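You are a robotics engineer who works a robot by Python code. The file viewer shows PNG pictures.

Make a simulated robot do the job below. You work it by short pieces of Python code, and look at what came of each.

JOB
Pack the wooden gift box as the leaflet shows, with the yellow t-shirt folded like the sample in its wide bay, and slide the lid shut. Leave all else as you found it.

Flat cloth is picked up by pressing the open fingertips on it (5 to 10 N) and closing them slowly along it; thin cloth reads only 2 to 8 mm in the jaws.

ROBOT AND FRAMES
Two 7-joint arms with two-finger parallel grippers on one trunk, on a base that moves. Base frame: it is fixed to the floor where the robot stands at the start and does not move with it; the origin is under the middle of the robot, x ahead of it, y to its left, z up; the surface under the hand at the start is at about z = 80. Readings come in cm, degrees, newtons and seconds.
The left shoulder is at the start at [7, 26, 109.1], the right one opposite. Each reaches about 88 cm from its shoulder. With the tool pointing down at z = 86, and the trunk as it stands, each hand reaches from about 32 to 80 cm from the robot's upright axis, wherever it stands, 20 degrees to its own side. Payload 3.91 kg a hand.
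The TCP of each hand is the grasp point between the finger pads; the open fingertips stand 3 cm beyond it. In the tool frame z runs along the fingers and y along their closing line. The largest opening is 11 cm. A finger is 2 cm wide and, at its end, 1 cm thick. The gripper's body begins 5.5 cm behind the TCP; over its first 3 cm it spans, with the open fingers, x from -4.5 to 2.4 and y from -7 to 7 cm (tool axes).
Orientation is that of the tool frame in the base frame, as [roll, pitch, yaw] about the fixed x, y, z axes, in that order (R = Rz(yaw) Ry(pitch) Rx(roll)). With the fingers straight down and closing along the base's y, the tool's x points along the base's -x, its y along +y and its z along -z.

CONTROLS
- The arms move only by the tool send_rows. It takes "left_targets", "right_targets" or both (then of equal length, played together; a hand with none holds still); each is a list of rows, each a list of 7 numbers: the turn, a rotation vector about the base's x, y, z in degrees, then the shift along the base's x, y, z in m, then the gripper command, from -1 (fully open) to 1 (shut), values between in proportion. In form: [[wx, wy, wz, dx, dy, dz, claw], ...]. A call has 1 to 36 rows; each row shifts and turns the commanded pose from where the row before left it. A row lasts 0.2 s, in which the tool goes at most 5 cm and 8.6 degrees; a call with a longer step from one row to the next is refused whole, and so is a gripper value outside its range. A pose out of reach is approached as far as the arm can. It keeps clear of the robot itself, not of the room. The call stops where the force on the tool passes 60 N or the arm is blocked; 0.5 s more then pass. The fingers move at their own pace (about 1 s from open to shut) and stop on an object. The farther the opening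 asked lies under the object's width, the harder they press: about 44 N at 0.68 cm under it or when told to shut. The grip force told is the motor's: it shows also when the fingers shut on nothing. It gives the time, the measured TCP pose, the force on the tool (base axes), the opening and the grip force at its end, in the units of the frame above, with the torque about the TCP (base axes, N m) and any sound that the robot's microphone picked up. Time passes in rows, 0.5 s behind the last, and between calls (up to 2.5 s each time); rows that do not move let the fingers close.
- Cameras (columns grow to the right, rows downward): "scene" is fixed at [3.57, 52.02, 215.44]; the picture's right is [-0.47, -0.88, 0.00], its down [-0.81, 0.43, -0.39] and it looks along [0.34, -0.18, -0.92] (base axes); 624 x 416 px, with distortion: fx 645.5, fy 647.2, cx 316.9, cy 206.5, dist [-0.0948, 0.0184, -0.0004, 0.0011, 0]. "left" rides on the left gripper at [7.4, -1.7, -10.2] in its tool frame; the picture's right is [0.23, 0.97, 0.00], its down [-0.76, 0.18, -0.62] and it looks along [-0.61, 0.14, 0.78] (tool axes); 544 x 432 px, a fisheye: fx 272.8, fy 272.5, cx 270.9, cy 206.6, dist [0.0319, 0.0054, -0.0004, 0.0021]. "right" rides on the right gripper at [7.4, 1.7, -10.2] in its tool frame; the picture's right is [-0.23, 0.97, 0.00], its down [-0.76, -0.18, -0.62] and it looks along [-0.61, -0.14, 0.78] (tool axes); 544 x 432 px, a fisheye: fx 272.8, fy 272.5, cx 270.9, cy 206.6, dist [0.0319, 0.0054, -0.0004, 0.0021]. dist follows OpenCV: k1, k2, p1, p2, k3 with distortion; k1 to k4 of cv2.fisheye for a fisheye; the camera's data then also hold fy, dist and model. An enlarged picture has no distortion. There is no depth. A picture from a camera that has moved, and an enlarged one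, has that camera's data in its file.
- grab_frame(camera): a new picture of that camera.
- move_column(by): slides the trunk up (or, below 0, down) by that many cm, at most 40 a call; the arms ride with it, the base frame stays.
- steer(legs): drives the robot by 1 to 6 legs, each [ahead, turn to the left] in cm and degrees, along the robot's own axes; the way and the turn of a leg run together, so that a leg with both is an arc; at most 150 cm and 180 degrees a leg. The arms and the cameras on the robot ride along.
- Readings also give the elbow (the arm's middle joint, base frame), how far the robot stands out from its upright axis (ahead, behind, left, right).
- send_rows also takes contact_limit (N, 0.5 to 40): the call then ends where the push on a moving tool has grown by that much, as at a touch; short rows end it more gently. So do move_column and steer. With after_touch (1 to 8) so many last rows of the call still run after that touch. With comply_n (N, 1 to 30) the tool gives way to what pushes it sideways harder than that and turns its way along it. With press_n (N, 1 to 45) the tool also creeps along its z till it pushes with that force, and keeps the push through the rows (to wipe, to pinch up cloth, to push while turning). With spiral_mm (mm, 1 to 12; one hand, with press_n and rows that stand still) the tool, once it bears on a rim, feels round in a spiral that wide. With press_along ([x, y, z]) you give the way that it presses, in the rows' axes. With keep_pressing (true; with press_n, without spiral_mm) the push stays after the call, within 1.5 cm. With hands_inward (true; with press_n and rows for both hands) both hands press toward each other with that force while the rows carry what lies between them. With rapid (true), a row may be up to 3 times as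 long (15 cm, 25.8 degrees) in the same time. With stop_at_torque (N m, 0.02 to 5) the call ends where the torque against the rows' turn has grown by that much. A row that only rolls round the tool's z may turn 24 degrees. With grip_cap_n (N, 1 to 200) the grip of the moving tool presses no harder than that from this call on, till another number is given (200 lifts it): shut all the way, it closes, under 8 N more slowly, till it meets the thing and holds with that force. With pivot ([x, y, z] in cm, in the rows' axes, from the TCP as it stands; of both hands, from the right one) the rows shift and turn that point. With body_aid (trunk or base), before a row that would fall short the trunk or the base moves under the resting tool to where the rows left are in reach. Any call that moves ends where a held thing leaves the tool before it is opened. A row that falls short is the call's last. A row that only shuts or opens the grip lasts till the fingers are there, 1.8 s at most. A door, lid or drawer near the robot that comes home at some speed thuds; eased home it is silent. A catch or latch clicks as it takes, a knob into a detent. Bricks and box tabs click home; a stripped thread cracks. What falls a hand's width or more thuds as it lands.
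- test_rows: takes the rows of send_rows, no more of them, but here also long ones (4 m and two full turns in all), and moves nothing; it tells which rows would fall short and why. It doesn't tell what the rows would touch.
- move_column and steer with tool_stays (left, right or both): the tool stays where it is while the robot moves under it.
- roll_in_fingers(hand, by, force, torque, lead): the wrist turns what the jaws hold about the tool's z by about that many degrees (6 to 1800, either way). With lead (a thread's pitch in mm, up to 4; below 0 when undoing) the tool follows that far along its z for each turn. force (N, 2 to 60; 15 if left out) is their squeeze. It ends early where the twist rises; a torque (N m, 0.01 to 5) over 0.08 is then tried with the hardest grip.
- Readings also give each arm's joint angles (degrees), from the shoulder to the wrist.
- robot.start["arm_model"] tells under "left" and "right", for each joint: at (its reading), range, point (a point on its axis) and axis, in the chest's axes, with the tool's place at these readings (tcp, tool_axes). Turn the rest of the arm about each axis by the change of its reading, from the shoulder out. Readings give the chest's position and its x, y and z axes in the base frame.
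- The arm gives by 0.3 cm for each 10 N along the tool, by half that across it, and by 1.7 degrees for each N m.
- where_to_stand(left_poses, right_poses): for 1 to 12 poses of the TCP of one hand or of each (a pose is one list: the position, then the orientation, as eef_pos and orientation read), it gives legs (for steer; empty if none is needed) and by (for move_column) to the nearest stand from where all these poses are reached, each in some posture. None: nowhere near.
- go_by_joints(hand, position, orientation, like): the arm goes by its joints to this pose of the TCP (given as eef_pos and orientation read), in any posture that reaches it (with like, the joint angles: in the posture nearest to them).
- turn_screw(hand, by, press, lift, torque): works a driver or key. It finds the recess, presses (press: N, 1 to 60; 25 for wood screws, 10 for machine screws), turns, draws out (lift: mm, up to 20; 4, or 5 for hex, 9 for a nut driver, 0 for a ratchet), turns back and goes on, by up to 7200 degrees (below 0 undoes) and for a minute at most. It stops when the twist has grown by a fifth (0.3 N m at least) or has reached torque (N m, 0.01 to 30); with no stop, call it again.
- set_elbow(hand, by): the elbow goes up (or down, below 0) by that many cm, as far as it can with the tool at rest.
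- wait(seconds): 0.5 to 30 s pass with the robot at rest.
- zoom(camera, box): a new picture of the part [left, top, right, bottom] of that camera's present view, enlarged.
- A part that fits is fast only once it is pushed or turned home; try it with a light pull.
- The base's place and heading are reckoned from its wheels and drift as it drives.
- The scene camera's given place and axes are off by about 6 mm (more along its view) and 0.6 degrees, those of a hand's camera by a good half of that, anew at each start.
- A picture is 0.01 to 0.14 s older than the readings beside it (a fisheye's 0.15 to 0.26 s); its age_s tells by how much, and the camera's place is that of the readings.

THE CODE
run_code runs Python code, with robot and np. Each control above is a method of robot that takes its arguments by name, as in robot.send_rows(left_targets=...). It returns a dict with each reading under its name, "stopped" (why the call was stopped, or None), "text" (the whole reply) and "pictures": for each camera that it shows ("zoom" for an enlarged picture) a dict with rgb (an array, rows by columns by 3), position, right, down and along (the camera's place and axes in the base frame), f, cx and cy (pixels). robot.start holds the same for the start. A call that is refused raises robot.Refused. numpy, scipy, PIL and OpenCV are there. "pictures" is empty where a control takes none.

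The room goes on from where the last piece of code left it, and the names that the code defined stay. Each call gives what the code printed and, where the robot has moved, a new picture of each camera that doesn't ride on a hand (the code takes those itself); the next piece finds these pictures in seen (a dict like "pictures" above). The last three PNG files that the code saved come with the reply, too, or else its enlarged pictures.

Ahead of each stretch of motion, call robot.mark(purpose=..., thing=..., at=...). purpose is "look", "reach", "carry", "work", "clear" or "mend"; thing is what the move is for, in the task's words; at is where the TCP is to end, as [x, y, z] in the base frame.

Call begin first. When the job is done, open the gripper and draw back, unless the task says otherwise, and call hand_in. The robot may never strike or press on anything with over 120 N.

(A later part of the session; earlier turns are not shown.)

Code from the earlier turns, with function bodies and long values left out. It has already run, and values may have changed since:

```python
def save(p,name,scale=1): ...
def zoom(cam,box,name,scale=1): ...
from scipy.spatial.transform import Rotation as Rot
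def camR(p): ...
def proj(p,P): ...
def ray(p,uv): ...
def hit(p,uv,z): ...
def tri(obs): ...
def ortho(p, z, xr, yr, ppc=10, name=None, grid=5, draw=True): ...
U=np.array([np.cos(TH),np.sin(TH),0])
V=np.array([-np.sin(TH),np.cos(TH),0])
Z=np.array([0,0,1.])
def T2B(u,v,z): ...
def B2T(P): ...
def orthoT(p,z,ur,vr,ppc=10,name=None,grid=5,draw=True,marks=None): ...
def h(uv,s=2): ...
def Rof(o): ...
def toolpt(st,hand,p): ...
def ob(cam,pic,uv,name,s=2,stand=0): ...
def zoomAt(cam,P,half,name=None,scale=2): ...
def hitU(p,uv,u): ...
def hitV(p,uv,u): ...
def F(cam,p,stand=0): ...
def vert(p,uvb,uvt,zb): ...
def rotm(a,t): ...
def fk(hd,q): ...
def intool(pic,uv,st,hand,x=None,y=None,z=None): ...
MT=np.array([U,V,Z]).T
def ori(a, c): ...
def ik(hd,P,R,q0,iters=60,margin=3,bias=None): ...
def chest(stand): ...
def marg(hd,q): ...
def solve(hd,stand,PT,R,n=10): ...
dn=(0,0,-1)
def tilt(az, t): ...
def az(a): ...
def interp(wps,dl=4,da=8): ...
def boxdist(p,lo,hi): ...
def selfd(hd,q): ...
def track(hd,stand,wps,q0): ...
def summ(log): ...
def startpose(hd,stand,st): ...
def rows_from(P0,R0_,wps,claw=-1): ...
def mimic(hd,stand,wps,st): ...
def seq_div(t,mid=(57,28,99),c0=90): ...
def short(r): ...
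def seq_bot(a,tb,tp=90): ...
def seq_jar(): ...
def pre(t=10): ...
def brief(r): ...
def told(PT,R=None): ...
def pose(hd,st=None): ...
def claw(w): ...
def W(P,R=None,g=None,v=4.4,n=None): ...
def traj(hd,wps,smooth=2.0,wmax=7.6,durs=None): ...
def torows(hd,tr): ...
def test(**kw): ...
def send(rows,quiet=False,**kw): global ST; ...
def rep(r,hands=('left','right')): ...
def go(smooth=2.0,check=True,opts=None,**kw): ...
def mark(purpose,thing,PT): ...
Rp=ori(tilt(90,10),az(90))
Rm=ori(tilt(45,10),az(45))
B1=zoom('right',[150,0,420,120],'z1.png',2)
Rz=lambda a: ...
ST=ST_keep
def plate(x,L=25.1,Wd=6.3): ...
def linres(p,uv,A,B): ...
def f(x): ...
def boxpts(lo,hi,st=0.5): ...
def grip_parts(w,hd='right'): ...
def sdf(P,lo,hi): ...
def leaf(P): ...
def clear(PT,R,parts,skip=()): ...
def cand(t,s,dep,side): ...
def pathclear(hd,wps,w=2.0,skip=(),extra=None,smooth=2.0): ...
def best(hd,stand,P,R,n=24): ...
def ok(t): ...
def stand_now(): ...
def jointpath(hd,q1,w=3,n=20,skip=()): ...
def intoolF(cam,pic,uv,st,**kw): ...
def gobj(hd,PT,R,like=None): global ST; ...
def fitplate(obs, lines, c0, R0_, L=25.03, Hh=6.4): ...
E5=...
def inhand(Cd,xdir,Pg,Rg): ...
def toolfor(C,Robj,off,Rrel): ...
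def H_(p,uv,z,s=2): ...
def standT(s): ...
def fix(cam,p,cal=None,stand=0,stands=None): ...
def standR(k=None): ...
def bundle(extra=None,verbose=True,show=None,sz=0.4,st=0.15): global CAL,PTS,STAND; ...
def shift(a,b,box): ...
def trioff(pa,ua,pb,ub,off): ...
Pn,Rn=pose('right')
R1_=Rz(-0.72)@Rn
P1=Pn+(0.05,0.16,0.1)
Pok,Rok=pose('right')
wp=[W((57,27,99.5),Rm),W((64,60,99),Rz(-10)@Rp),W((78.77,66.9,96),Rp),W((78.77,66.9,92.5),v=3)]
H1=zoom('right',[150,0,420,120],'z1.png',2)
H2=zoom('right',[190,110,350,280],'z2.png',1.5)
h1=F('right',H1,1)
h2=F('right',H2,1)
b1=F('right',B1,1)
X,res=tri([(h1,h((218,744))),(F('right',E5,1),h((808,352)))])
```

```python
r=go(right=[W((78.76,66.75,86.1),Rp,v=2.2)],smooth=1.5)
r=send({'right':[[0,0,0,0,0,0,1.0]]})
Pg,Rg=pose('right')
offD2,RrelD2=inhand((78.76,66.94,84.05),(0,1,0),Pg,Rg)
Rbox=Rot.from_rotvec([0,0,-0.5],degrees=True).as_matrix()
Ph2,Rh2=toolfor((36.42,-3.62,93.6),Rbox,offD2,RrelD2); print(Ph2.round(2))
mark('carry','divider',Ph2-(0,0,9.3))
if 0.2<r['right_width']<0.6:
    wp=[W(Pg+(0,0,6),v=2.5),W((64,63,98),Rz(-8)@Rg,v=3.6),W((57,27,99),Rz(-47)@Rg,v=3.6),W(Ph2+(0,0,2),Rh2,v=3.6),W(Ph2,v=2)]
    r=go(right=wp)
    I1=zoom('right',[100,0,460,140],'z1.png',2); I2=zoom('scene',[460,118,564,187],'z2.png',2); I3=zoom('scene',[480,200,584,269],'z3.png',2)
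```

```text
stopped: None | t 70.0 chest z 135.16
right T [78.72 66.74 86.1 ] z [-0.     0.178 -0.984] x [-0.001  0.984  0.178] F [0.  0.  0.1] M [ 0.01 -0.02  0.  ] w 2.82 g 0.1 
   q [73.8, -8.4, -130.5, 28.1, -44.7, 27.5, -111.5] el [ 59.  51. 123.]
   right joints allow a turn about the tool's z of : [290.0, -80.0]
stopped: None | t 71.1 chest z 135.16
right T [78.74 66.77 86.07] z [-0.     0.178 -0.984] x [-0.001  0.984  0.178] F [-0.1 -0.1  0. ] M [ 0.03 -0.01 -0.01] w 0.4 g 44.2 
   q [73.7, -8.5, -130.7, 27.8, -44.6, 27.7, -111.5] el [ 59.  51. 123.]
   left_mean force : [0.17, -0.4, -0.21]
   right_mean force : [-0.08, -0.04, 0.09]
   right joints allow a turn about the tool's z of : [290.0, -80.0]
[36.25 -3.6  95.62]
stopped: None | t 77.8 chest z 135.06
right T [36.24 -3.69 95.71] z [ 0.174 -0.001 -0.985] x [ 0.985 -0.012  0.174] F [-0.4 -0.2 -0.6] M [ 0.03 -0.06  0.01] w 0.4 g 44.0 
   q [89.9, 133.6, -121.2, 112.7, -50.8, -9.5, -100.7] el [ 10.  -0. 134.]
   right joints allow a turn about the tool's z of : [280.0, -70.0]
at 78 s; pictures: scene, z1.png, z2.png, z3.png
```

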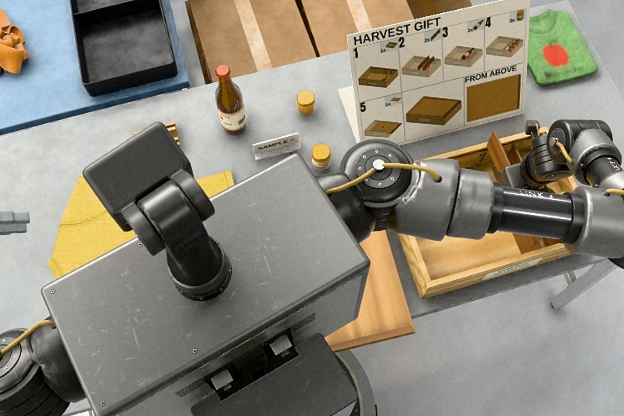

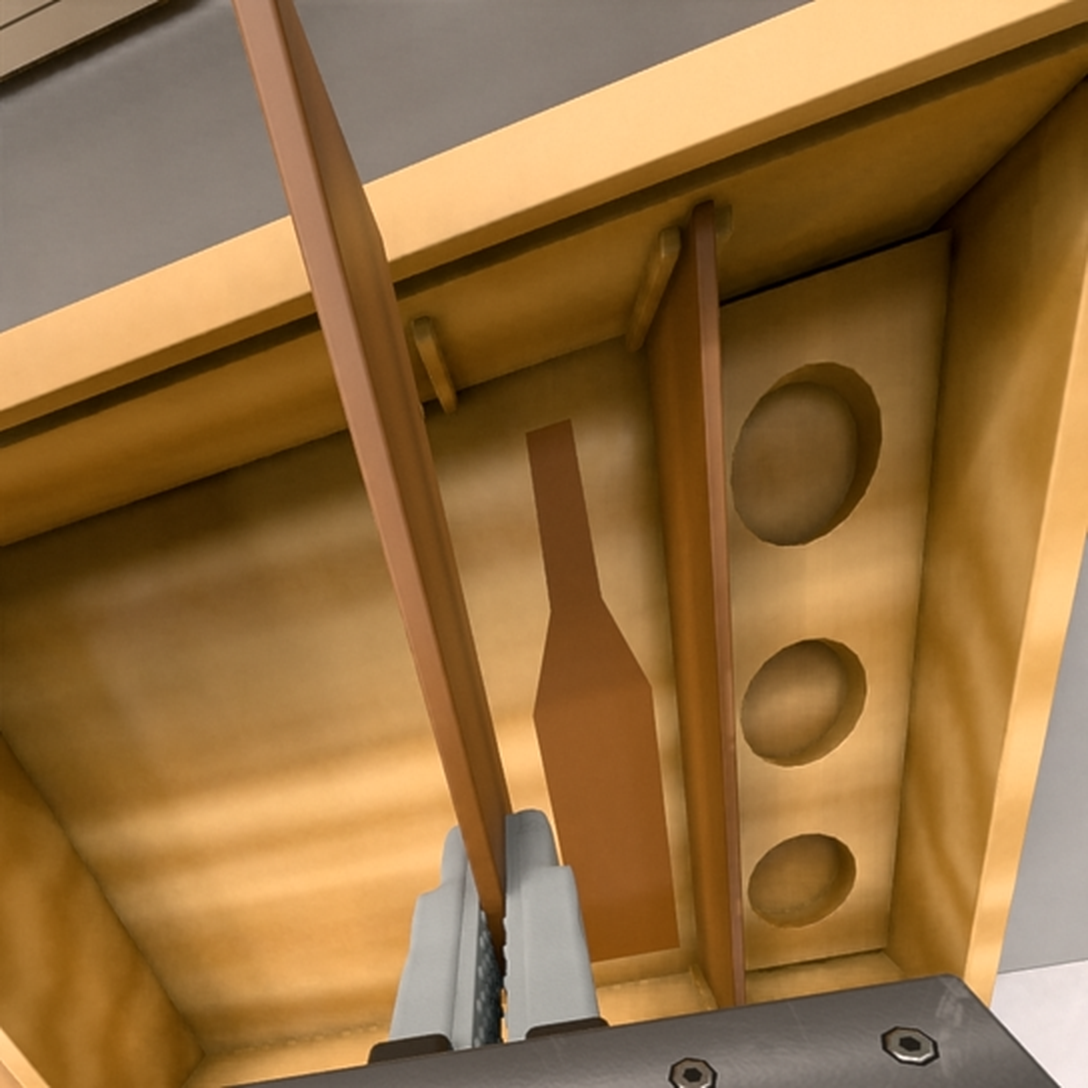

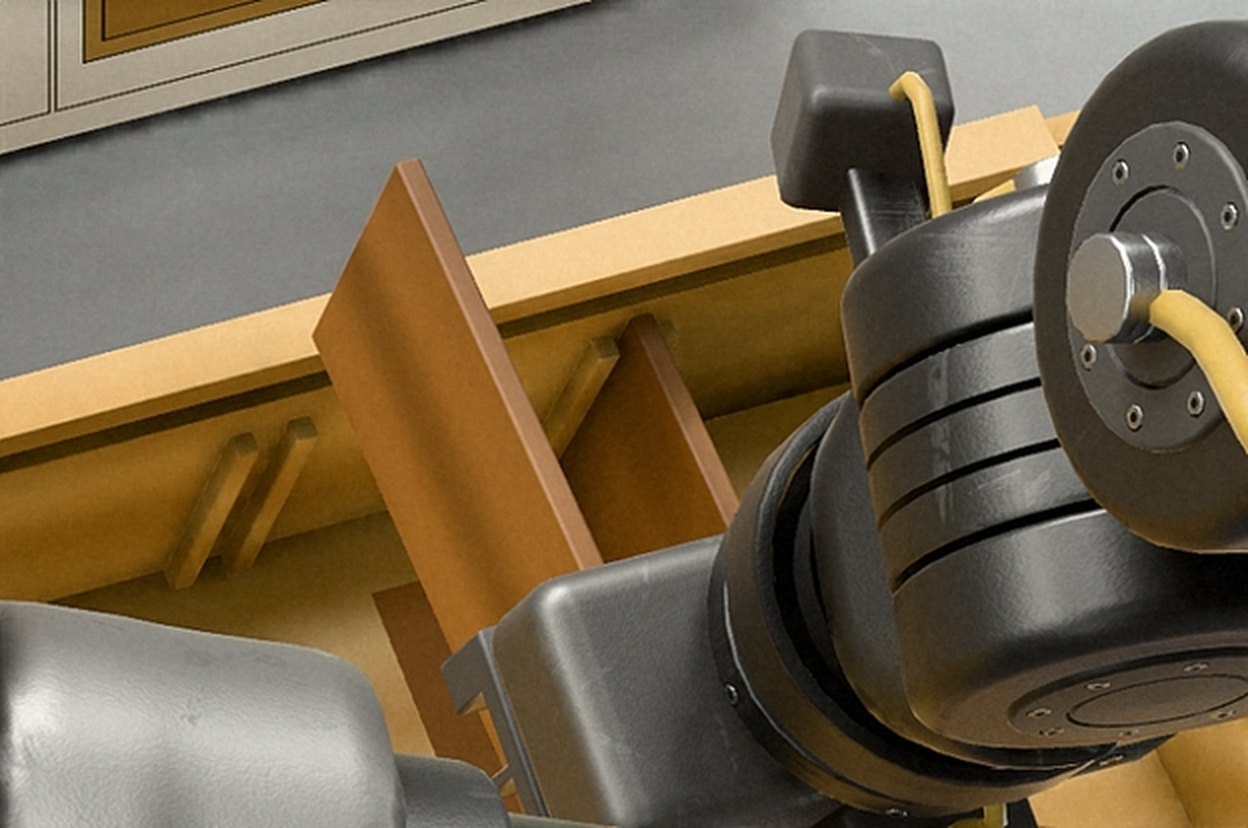

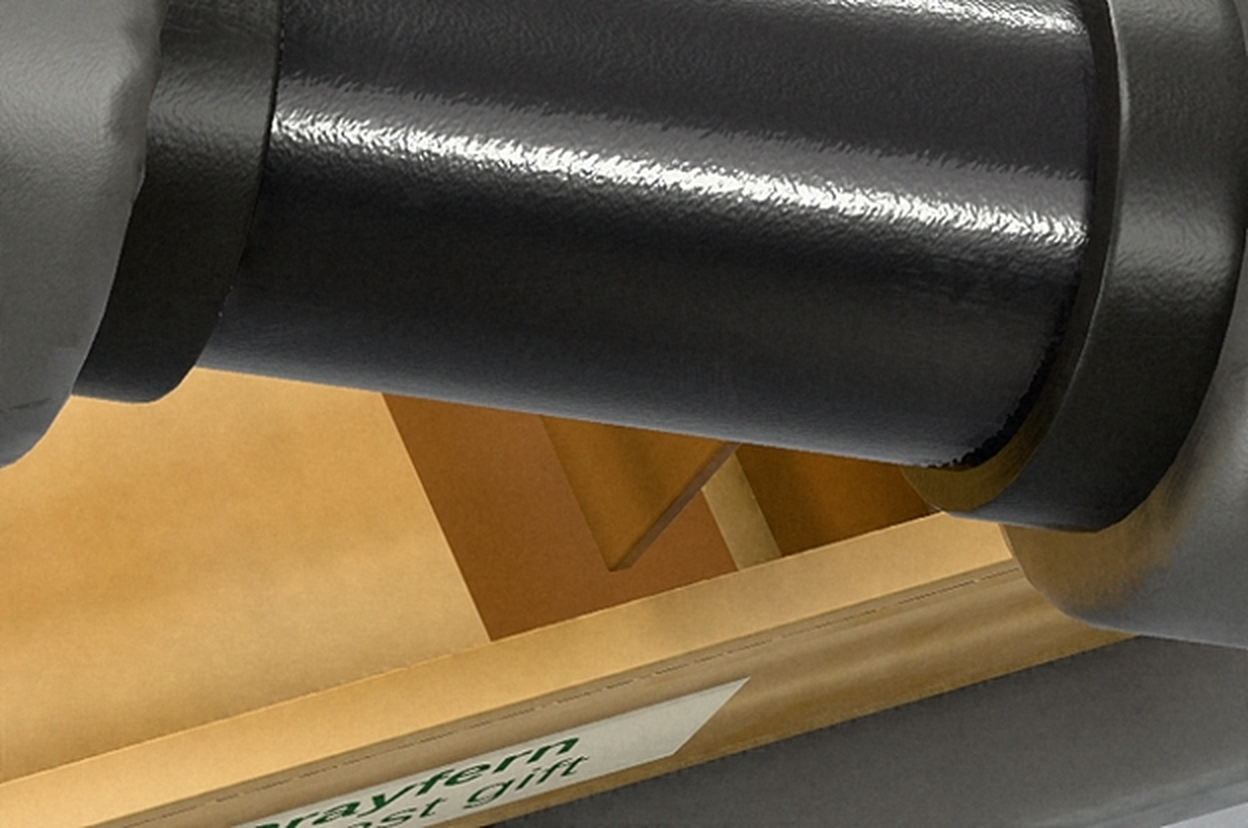

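```python
i1=F('right',I1,1); i2=F('scene',I2); i3=F('scene',I3)
X,res=trioff(i2,(313,336),i1,(382,240),0.42*V); print('far corner +V face',X,res)
print('r2',trioff(i2,(301,428),i1,(422,325),0*V))
print('near corner',H_(i3,(611,571),X[2]),H_(i3,(611,571),X[2]-0.2))
```

```text
far corner +V face [49.11 -3.6  90.51] [0.03 0.03]
r2 (array([48.95, -4.2 , 86.9 ]), array([0.02, 0.02]))
near corner [24.15 -3.48 90.51] [24.2  -3.57 90.31]
at 78 s; pictures: none, as the robot has not moved
```

```python
Pn,Rn=pose('right'); P1=Pn+(-0.13,0.11,-0.5)
mark('work','divider',P1+(0,0,-8.9))
r=go(right=[W(P1,Rn,n=2),W(P1+(0,0,-9.2),v=0.5)],smooth=1,opts=dict(contact_limit=4))
G8=zoom('right',[100,0,460,140],'z1.png',1.2)
```

```text
stopped: stopped in row 5 (right hand): the force on the tool changed by as much as was asked; the commanded pose now lies on the row's line, as far along as the tool got | t 79.4 chest z 135.06
right T [36.24 -3.53 94.88] z [ 0.175 -0.001 -0.984] x [ 0.984 -0.012  0.175] F [-0.5 -0.2 -0.1] M [ 0.03 -0.13 -0.01] w 0.4 g 44.1 
   q [90.7, 133.4, -123.1, 112.2, -49.6, -10.0, -101.2] el [ 11.  -0. 133.]
   right joints allow a turn about the tool's z of : [280.0, -70.0]
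   stopped in row 5 (right hand) : the force on the tool changed by as much as was asked; the commanded pose now lies on the row's line, as far along as the tool got
at 79 s; pictures: scene, z1.png
```

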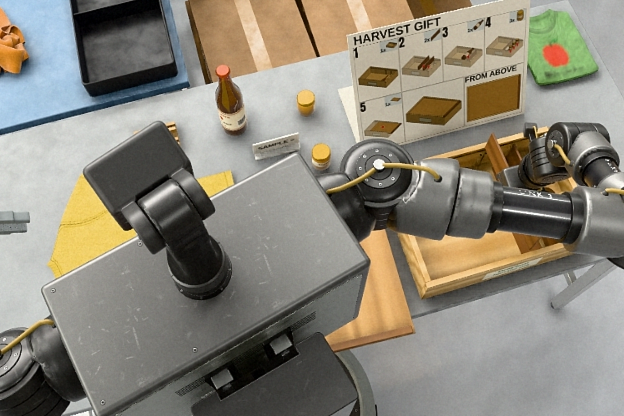

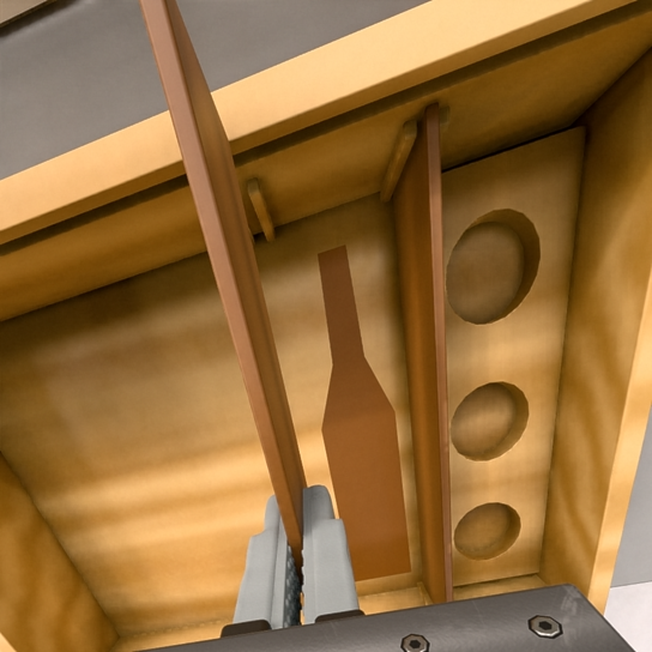

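```python
Pn,Rn=pose('right'); P1=Pn+(-0.2,-0.03,0.1)
r=go(right=[W(P1,Rn,n=2),W(P1,n=1),W(P1+(0,0,-9.0),v=0.5)],smooth=1,opts=dict(contact_limit=4))
G8=zoom('right',[100,0,460,140],'z1.png',1.2)
```

```text
stopped: stopped in row 6 (right hand): the force on the tool changed by as much as was asked; the commanded pose now lies on the row's line, as far along as the tool got | t 81.1 chest z 135.05
right T [35.85 -3.57 94.64] z [ 0.174 -0.001 -0.985] x [ 0.985 -0.012  0.174] F [-0.1 -0.  -0.6] M [ 0.02 -0.03 -0.01] w 0.4 g 44.0 
   q [90.7, 133.5, -123.7, 111.9, -49.0, -10.0, -101.7] el [ 10.  -0. 133.]
   right joints allow a turn about the tool's z of : [280.0, -70.0]
   stopped in row 6 (right hand) : the force on the tool changed by as much as was asked; the commanded pose now lies on the row's line, as far along as the tool got
at 81 s; pictures: scene, z1.png
```

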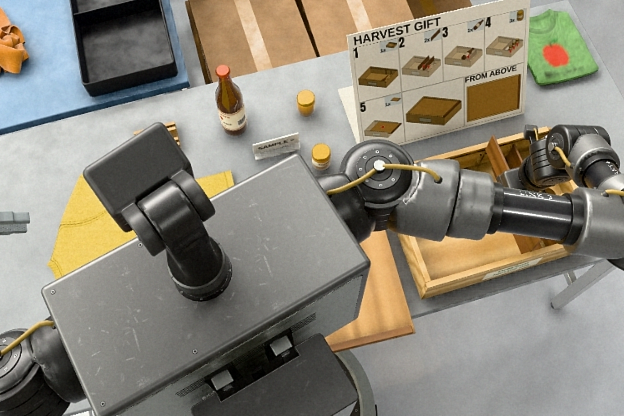

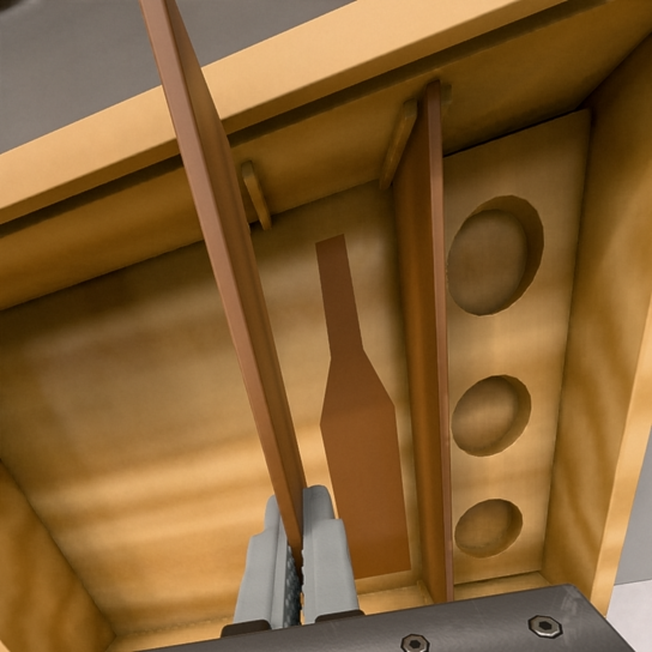

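```python
Pn,Rn=pose('right'); P1=Pn+(0.2,0.0,0.25)
r=go(right=[W(P1,Rn,n=2),W(P1,n=1),W(P1+(0,0,-8.9),v=0.5)],smooth=1,opts=dict(contact_limit=4))
G8=zoom('right',[100,0,460,140],'z1.png',1.2)
```

```text
stopped: stopped in row 11 (right hand): the force on the tool changed by as much as was asked; the commanded pose now lies on the row's line, as far along as the tool got | t 83.7 chest z 135.06
right T [36.14 -3.61 92.23] z [ 0.172 -0.    -0.985] x [ 0.985 -0.01   0.172] F [-1.  -0.2 -0.7] M [0.03 0.06 0.01] w 0.4 g 43.9 
   q [93.5, 132.0, -129.0, 109.1, -46.0, -11.0, -103.4] el [ 11.  -0. 132.]
   right joints allow a turn about the tool's z of : [280.0, -80.0]
   stopped in row 11 (right hand) : the force on the tool changed by as much as was asked; the commanded pose now lies on the row's line, as far along as the tool got
at 84 s; pictures: scene, z1.png
```

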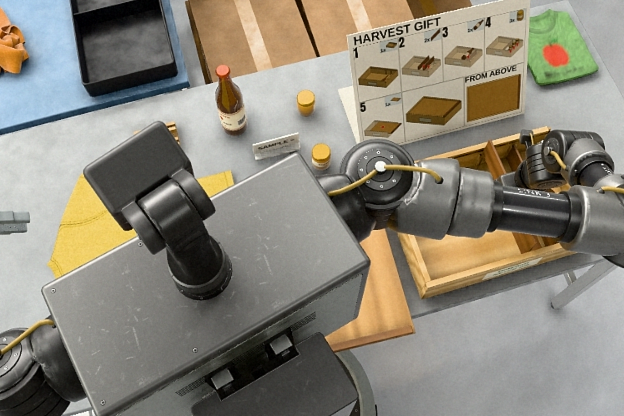

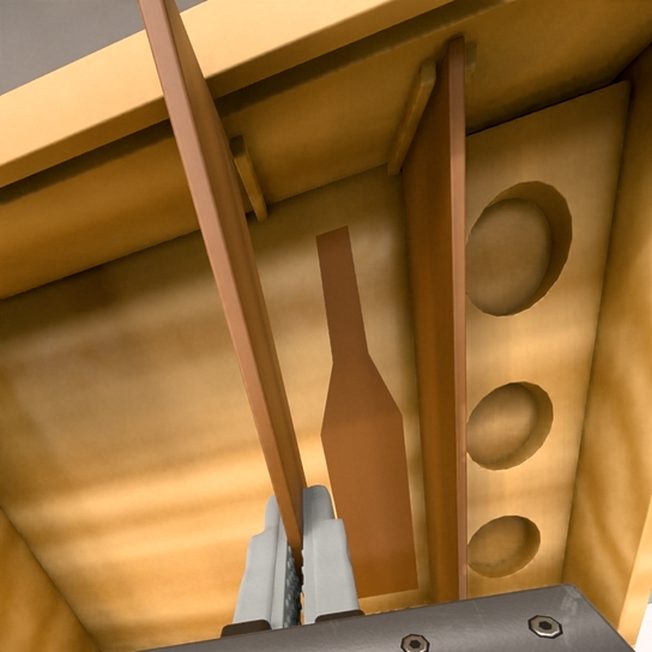

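```python
I2=zoom('scene',[460,118,564,187],'z2.png',2); I3=zoom('scene',[480,200,584,269],'z3.png',2); I1=zoom('right',[100,0,460,140],'z1.png',2)
```

```text
at 84 s; pictures: z2.png, z3.png, z1.png
```

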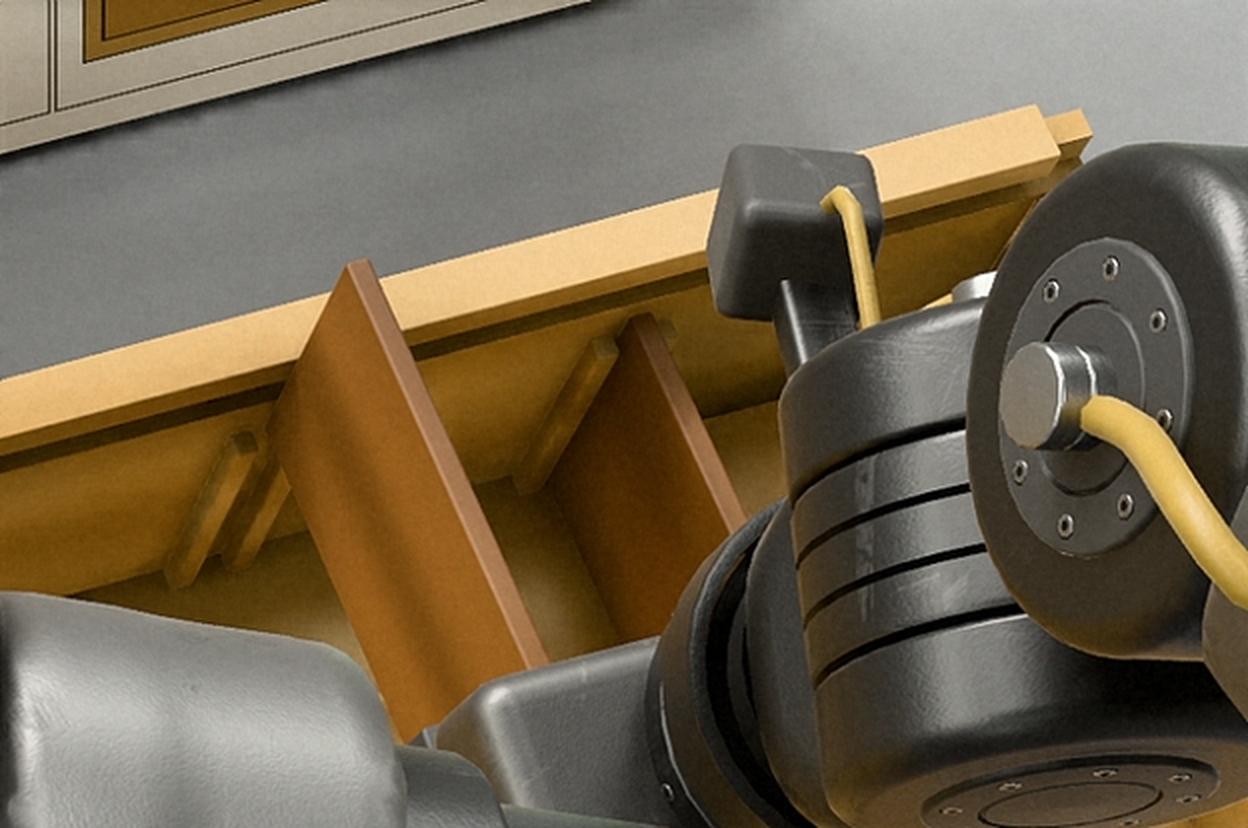

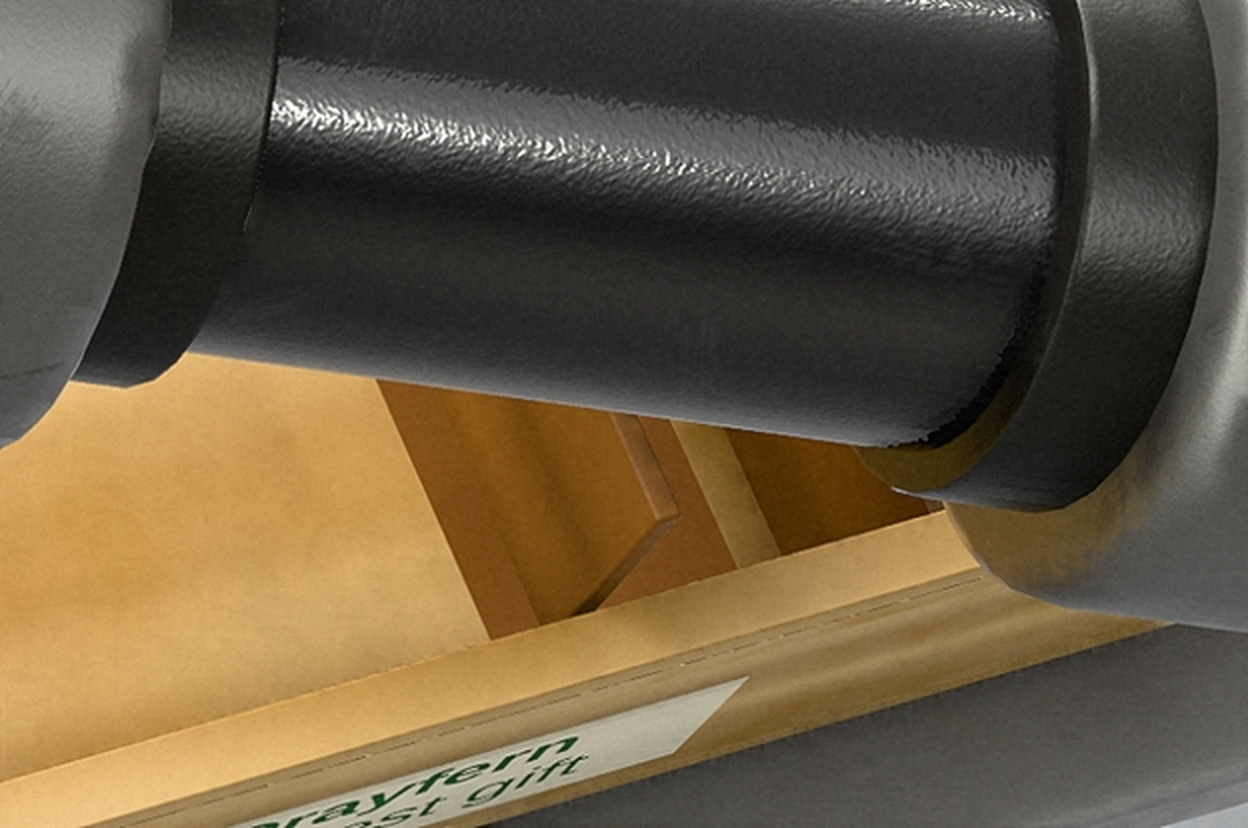

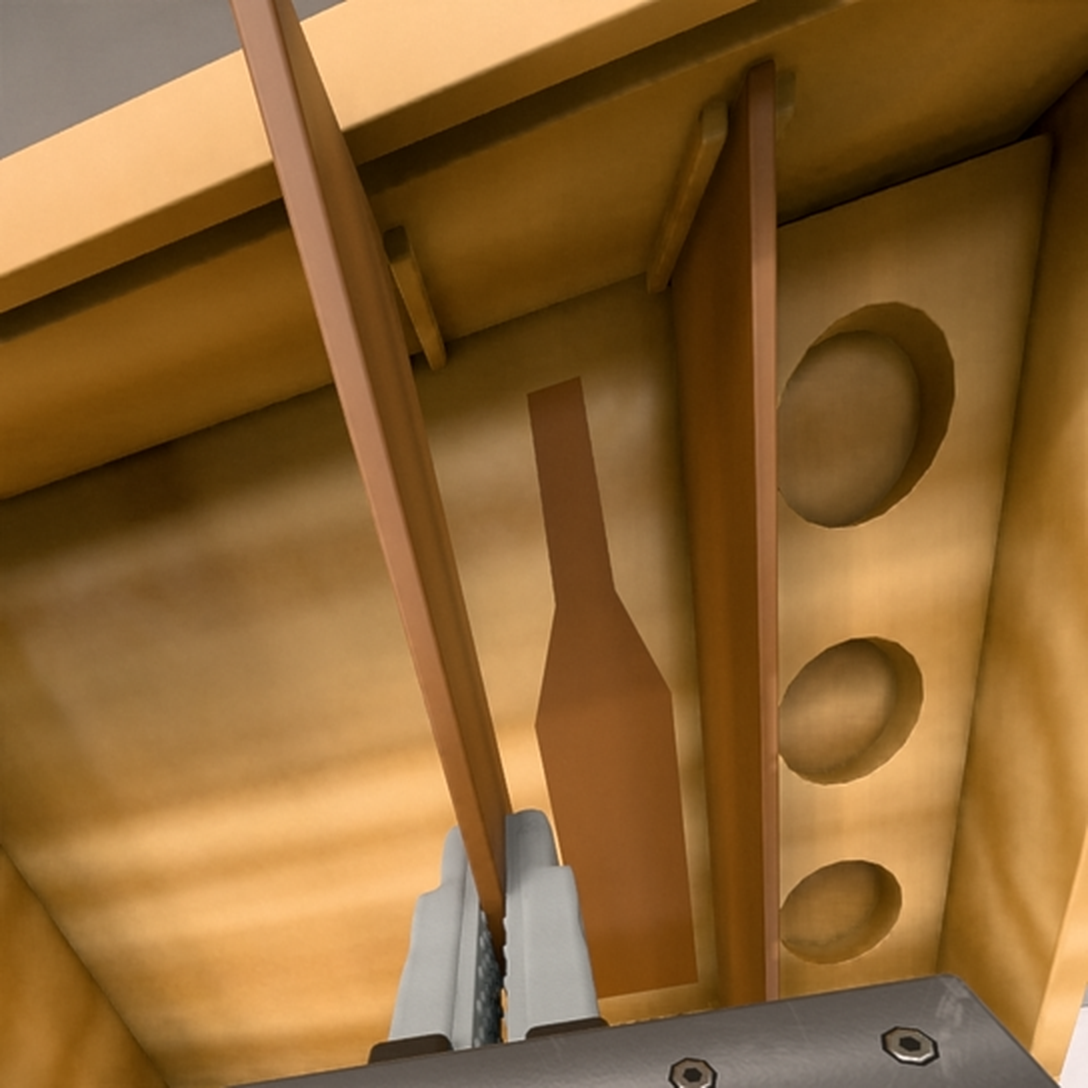

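```python
i2=F('scene',I2); i3=F('scene',I3)
for zb in (86.75,86.95): print(zb,'far bottom',H_(i2,(266,440),zb),'top',H_(i2,(358,262),zb+6.4),'| near bottom',H_(i3,(541,624),zb),'top',H_(i3,(670,518),zb+6.4),'ribs',H_(i2,(243,444),zb),H_(i2,(603,348),zb))
print('div1 far top',H_(i2,(642,317),87.5),'bottom near',H_(i3,(781,555),81.1),'far',H_(i2,(556,490),81.1),H_(i2,(619,642),81.1))
print('sil near L',H_(i3,(490,638),81.1),H_(i3,(377,379),81.1))
```

```text
86.75 far bottom [48.94 -3.52 86.75] top [49.19 -3.84 93.15] | near bottom [24.47 -3.5  86.75] top [24.12 -3.7  93.15] ribs [48.98 -3.06 86.75] [ 48.96 -10.55  86.75]
86.95 far bottom [48.85 -3.43 86.95] top [49.1  -3.74 93.35] | near bottom [24.42 -3.41 86.95] top [24.07 -3.61 93.35] ribs [48.9  -2.98 86.95] [ 48.87 -10.45  86.95]
div1 far top [ 49.06 -11.18  87.5 ] bottom near [ 25.79 -10.84  81.1 ] far [ 48.64 -11.08  81.1 ] [ 45.14 -10.94  81.1 ]
sil near L [25.82 -4.87 81.1 ] [31.27 -4.9  81.1 ]
at 84 s; pictures: none, as the robot has not moved
```

```python
I4=zoom('right',[140,0,380,60],'z1.png',2)
i4=F('right',I4,1); i1=F('right',I1,1)
Pn,Rn=pose('right')
Cd2,Rd2=fitplate([(i2,h((358,262)),(1,0,1),0.05),(i2,h((266,440)),(1,0.21,-1),0.12),(i3,h((670,518)),(-1,0,1),0.05)],
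  [(i3,h((541,624)),(1,0.21,-1),(-1,0.21,-1),0.05),(i2,h((401,741)),(1,0.21,-1),(-1,0.21,-1),0.05),(i1,h((230,1)),(1,0.21,1),(-1,0.21,1),0.05),(i1,h((456,828)),(1,0.21,1),(-1,0.21,1),0.05),(i1,h((509,812)),(1,-0.21,-1),(-1,-0.21,-1),0.05),(i1,h((413,372)),(1,-0.21,-1),(-1,-0.21,-1),0.05),(i1,h((298,20)),(1,-0.21,-1),(1,-0.21,1),0.05),(i1,h((358,170)),(1,-0.21,-1),(1,-0.21,1),0.05)],(36.5,-3.6,90.2),MT)
print(Cd2.round(2),(MT.T@Rd2).round(4))
for a in [(1,-1),(1,1),(-1,-1),(-1,1)]: print(a,(Cd2+MT.T@Rd2@np.array([a[0]*12.515,0,a[1]*3.2])).round(2))
```

```text
cost 3.7 [ 0.5  0.9  0.5 -0.9 -0.5 -0.9  0.5 -0.9 -0.4 -0.4 -0.9  0.6 -0.5 -1.2
  0.1  0.3 -0.3]
[36.46 -3.56 90.4 ] [[ 9.998e-01  1.350e-02  1.720e-02]
 [-1.350e-02  9.999e-01 -5.000e-04]
 [-1.720e-02  3.000e-04  9.999e-01]]
(1, -1) [48.92 -3.73 86.99]
(1, 1) [49.03 -3.73 93.39]
(-1, -1) [23.9  -3.39 87.42]
(-1, 1) [24.01 -3.39 93.82]
at 84 s; pictures: z1.png
```

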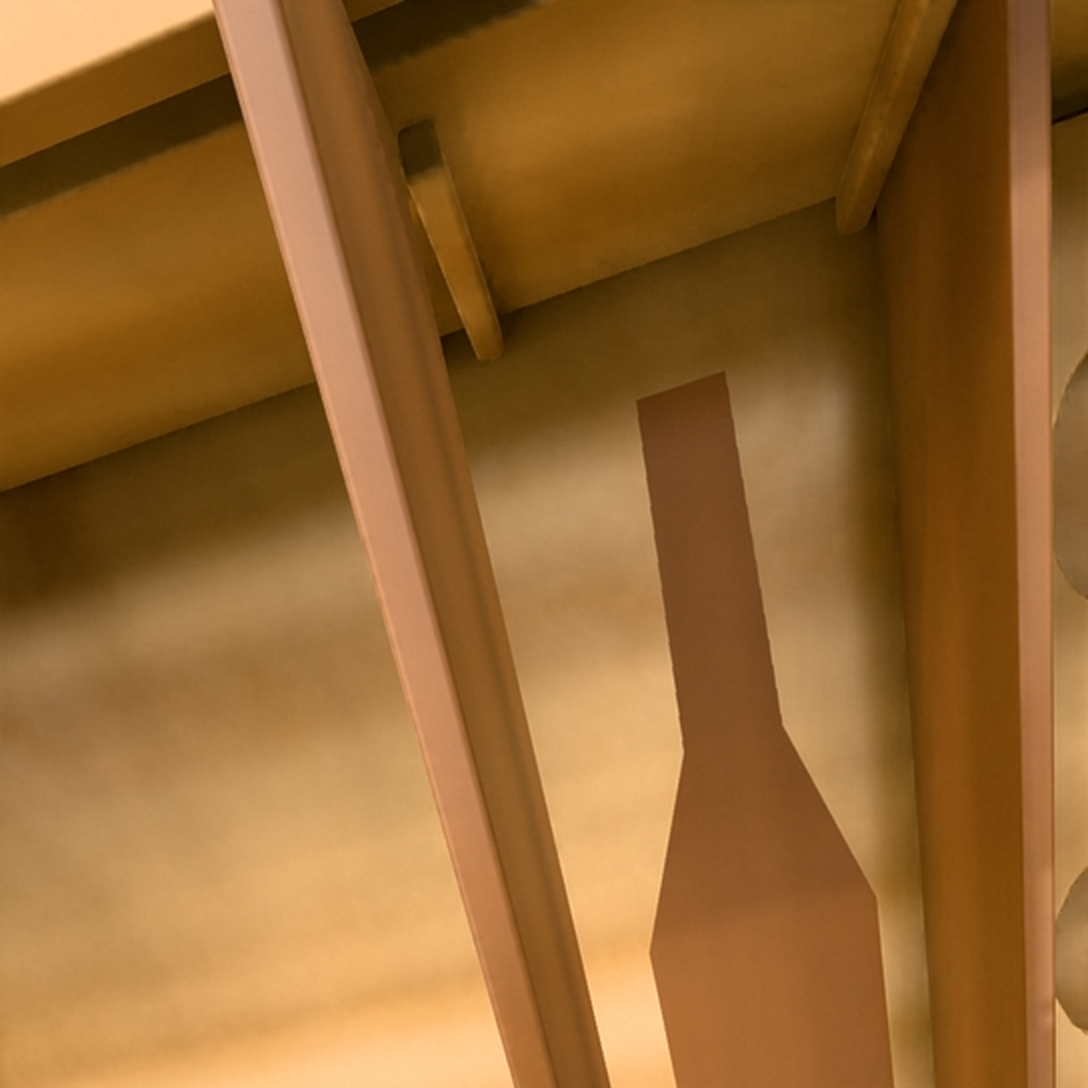

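```python
Pn,Rn=pose('right'); P1=Pn+(0.03,0.18,0.15)
r=go(right=[W(P1,Rn,n=2),W(P1,n=1),W(P1+(0,0,-6.4),v=0.5)],smooth=1,opts=dict(contact_limit=4))
G8=zoom('right',[100,0,460,140],'z1.png',1.2)
```

```text
stopped: stopped in row 6 (right hand): the force on the tool changed by as much as was asked; the commanded pose now lies on the row's line, as far along as the tool got | t 85.4 chest z 135.06
right T [36.13 -3.36 92.21] z [ 0.175 -0.001 -0.984] x [ 0.984 -0.012  0.175] F [-0.6  0.2  0.1] M [-0.   -0.11  0.  ] w 0.4 g 44.2 
   q [93.5, 132.2, -129.3, 109.5, -45.6, -11.3, -103.3] el [ 11.  -0. 132.]
   right joints allow a turn about the tool's z of : [280.0, -80.0]
   stopped in row 6 (right hand) : the force on the tool changed by as much as was asked; the commanded pose now lies on the row's line, as far along as the tool got
at 85 s; pictures: scene, z1.png
```

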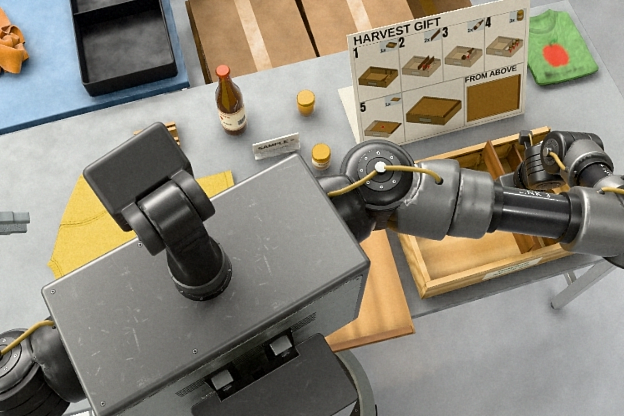

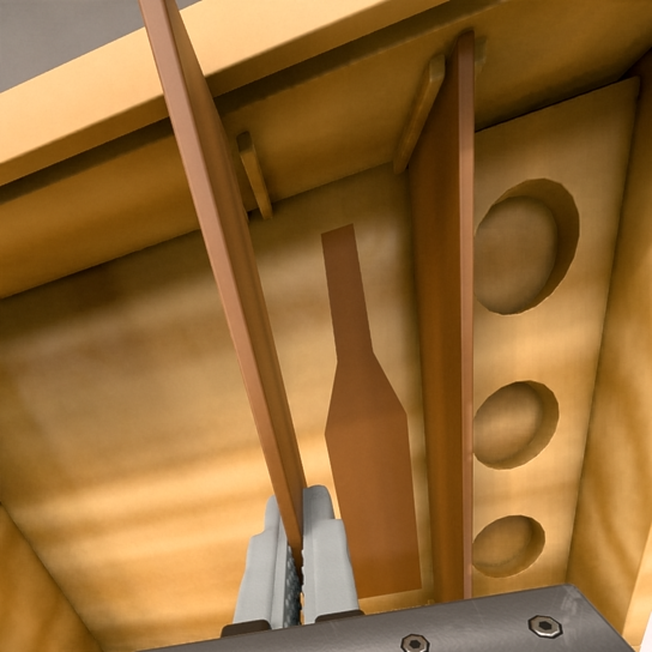

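```python
d=lambda v:[float(a) for a in (v[0]*U+v[1]*V+v[2]*Z)/100]
rows=[[0,0,0,0,0,0,1.0]]*3+[[0,0,0]+d((0,-0.03,0))+[1.0]]*5+[[0,0,0,0,0,0,1.0]]*3
r=send({'right':rows},press_n=3,press_along=[0,0,-1])
G8=zoom('right',[140,0,380,60],'z1.png',1.5)
```

```text
stopped: None | t 87.8 chest z 135.06
right T [36.13 -3.56 92.03] z [ 0.169 -0.001 -0.986] x [ 0.986 -0.014  0.169] F [-0.8  0.5  1.7] M [ 0.05  0.23 -0.06] w 0.4 g 43.6 
   q [93.6, 131.7, -129.6, 108.8, -45.7, -11.0, -103.2] el [ 12.  -0. 132.]
   left_mean force : [0.06, -0.3, -0.13]
   right_mean force : [-0.53, 0.82, 1.66]
   right joints allow a turn about the tool's z of : [280.0, -80.0]
at 88 s; pictures: scene, z1.png
```

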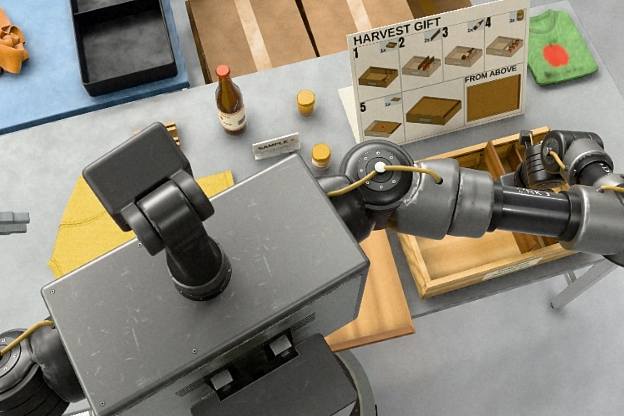

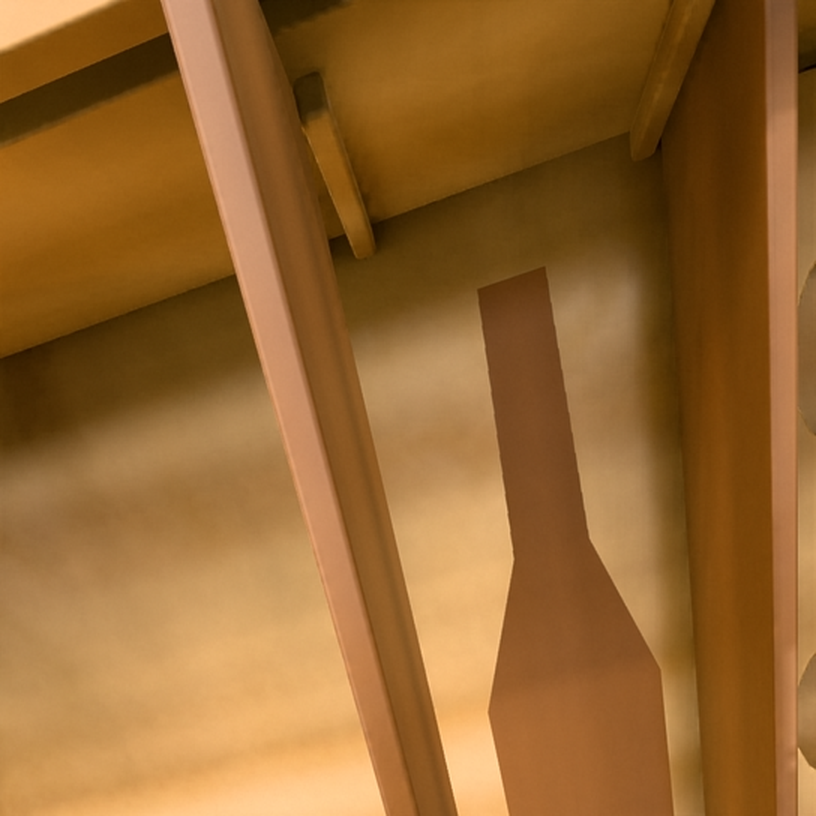

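```python
rows=[[0,0,0.12,0,0,0,1.0]]*7+[[0,0,0,0,0,0,1.0]]*2
r=send({'right':rows},press_n=3,press_along=[0,0,-1],pivot=[float(a) for a in 12.7*U])
```

```text
stopped: None | t 89.8 chest z 135.06
right T [36.12 -3.71 91.82] z [ 0.177  0.005 -0.984] x [0.984 0.002 0.177] F [-0.6  0.8 -0.1] M [ 0.03 -0.01 -0.1 ] w 0.4 g 44.1 
   q [93.8, 131.8, -130.1, 108.1, -45.0, -10.2, -104.9] el [ 12.  -0. 132.]
   left_mean force : [0.13, -0.35, -0.21]
   right_mean force : [-0.21, 0.9, -0.22]
   right joints allow a turn about the tool's z of : [280.0, -70.0]
at 90 s; pictures: scene
```

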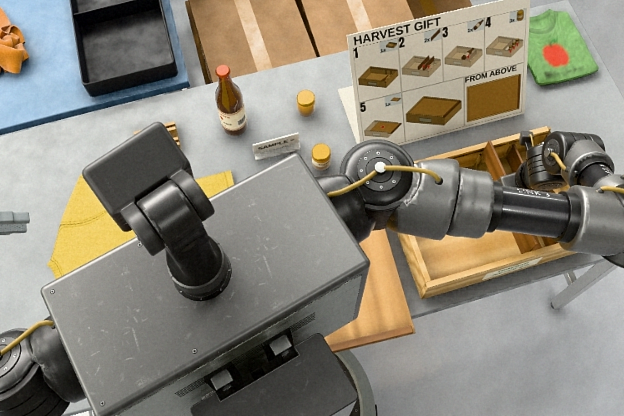

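```python
Pn,Rn=pose('right'); P1=Pn+(0.0,0.08,-0.5)
r=go(right=[W(P1,Rz(-0.3)@Rn,n=1),W(P1+(0,0,-5.4),v=0.5)],smooth=1,opts=dict(contact_limit=5))
G8=zoom('right',[100,0,460,140],'z1.png',1.2)
```

```text
stopped: stopped in row 13 (right hand): the force on the tool changed by as much as was asked; the commanded pose now lies on the row's line, as far along as the tool got | t 93.0 chest z 135.07
right T [36.13 -3.69 86.37] z [ 0.177  0.005 -0.984] x [0.984 0.    0.177] F [-0.4 -0.4  0.4] M [-0.01 -0.08 -0.01] w 0.4 g 43.9 
   q [103.1, 131.1, -141.5, 100.8, -40.6, -11.9, -109.9] el [ 13.  -0. 127.]
   right joints allow a turn about the tool's z of : [290.0, -60.0]
   stopped in row 13 (right hand) : the force on the tool changed by as much as was asked; the commanded pose now lies on the row's line, as far along as the tool got
at 93 s; pictures: scene, z1.png
```

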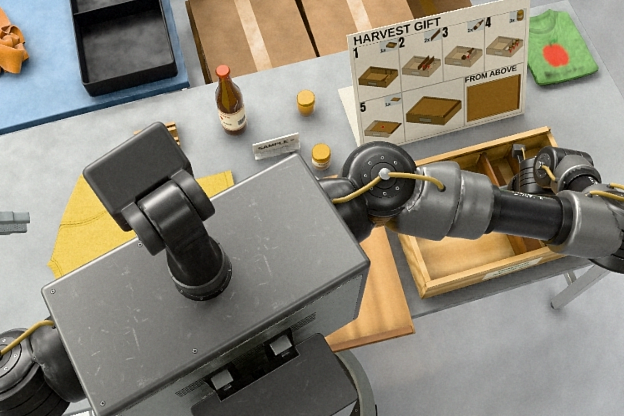

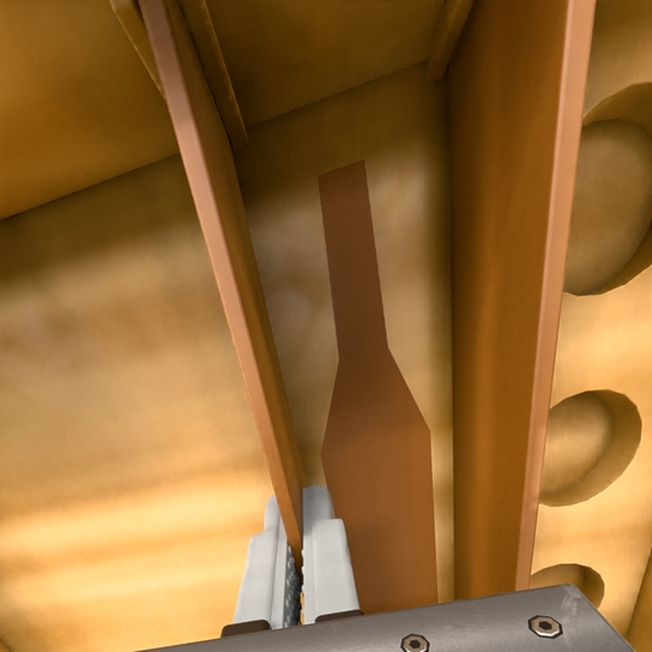

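```python
Pn,Rn=pose('right'); mark('clear','divider',Pn+(0,0,12))
r=go(right=[W(Pn,Rn,claw(2.8),n=2.5),W(Pn+(0,0,6),v=3.5),W(Pn+(0,0,12),g=claw(5.5),v=3.5)],smooth=1.2)
def mimic(hd,stand,wps,st=None):
    st=st or ST
    c,Rc=chest(stand); c0=np.array(st['chest position']); Rc0=np.array(st['chest axes']).T
    w=[(Rc0@(Rc.T@(T2B(*P)-c))+c0,Rc0@Rc.T@R) for P,R in wps]
    rows=rows_from(st[hd+'_eef_pos'],Rof(st[hd+'_orientation']).as_matrix(),w)
    return robot.test_rows(**{hd+'_targets':rows})
print(stand_now())
def seq_bot(a,tb,tp=90,mid=(60,22,111)):
    Rb=ori(tilt(a,tp),(0,0,1)); Rt=ori(tilt(0,tb),(1,0,1)); ax=np.array(az(a))
    return [((56,15,101),ori(tilt(a/2,45),(1,0,1))),(np.array((75.6,48.2,100))-9*ax,Rb),((75.6,48.2,100),Rb),((75.6,48.2,108),Rb),(mid,ori(tilt(a/2,(90+tb)/2),(1,0,1))),((42,-7.3,109),Rt),((42,-7.3,97),Rt),((44.7,-7.3,85),ori(dn,az(0))),((44.7,-7.3,97),ori(dn,az(0)))]
u0,v0,h0,_=stand_now()
def moved(back,turn,z): return (u0-back*np.cos(np.radians(h0+turn/2)),v0-back*np.sin(np.radians(h0+turn/2)),h0+turn,z)
for back,turn,z in [(0,-20,135),(0,-20,125),(10,0,135),(15,0,135),(15,0,125),(15,-10,130),(8,-15,130)]:
    s=moved(back,turn,z); print(np.round(s))
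    for tb in (30,55): print('   bot',tb,short(mimic('right',s,seq_bot(25,tb))))
```

```text
stopped: None | t 95.1 chest z 135.14
right T [36.14 -3.72 98.34] z [ 0.175  0.002 -0.985] x [0.985 0.002 0.175] F [-0.8 -0.2  0.2] M [ 0.03 -0.11 -0.02] w 5.52 g 0.2 
   q [84.0, 133.8, -116.3, 115.3, -50.3, -7.0, -98.9] el [ 10.  -0. 136.]
   right joints allow a turn about the tool's z of : [270.0, -80.0]
(np.float64(14.76560160711796), np.float64(56.39875739876281), np.float64(14.345912900883542), 135.14)
[ 15.  56.  -6. 135.]
   bot 30 every row is in reach
   bot 55 every row is in reach
[ 15.  56.  -6. 125.]
   bot 30 right hand would fall short: row 5, 6 (row 5: joint 3, 4 at its end (1 is at the shoulder); short by 2.2 cm and 2.0 degrees; another posture of the ar
   bot 55 right hand would fall short: row 5, 6 (row 5: joint 4 at its end (1 is at the shoulder); short by 3.0 cm and 2.0 degrees; another posture of the arm r
[  5.  54.  14. 135.]
   bot 30 every row is in reach
   bot 55 every row is in reach
[  0.  53.  14. 135.]
   bot 30 every row is in reach
   bot 55 every row is in reach
[  0.  53.  14. 125.]
   bot 30 every row is in reach
   bot 55 every row is in reach
[ -0.  54.   4. 130.]
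   bot 30 every row is in reach
   bot 55 every row is in reach
[  7.  55.  -1. 130.]
   bot 30 every row is in reach
   bot 55 every row is in reach
at 95 s; pictures: scene
```

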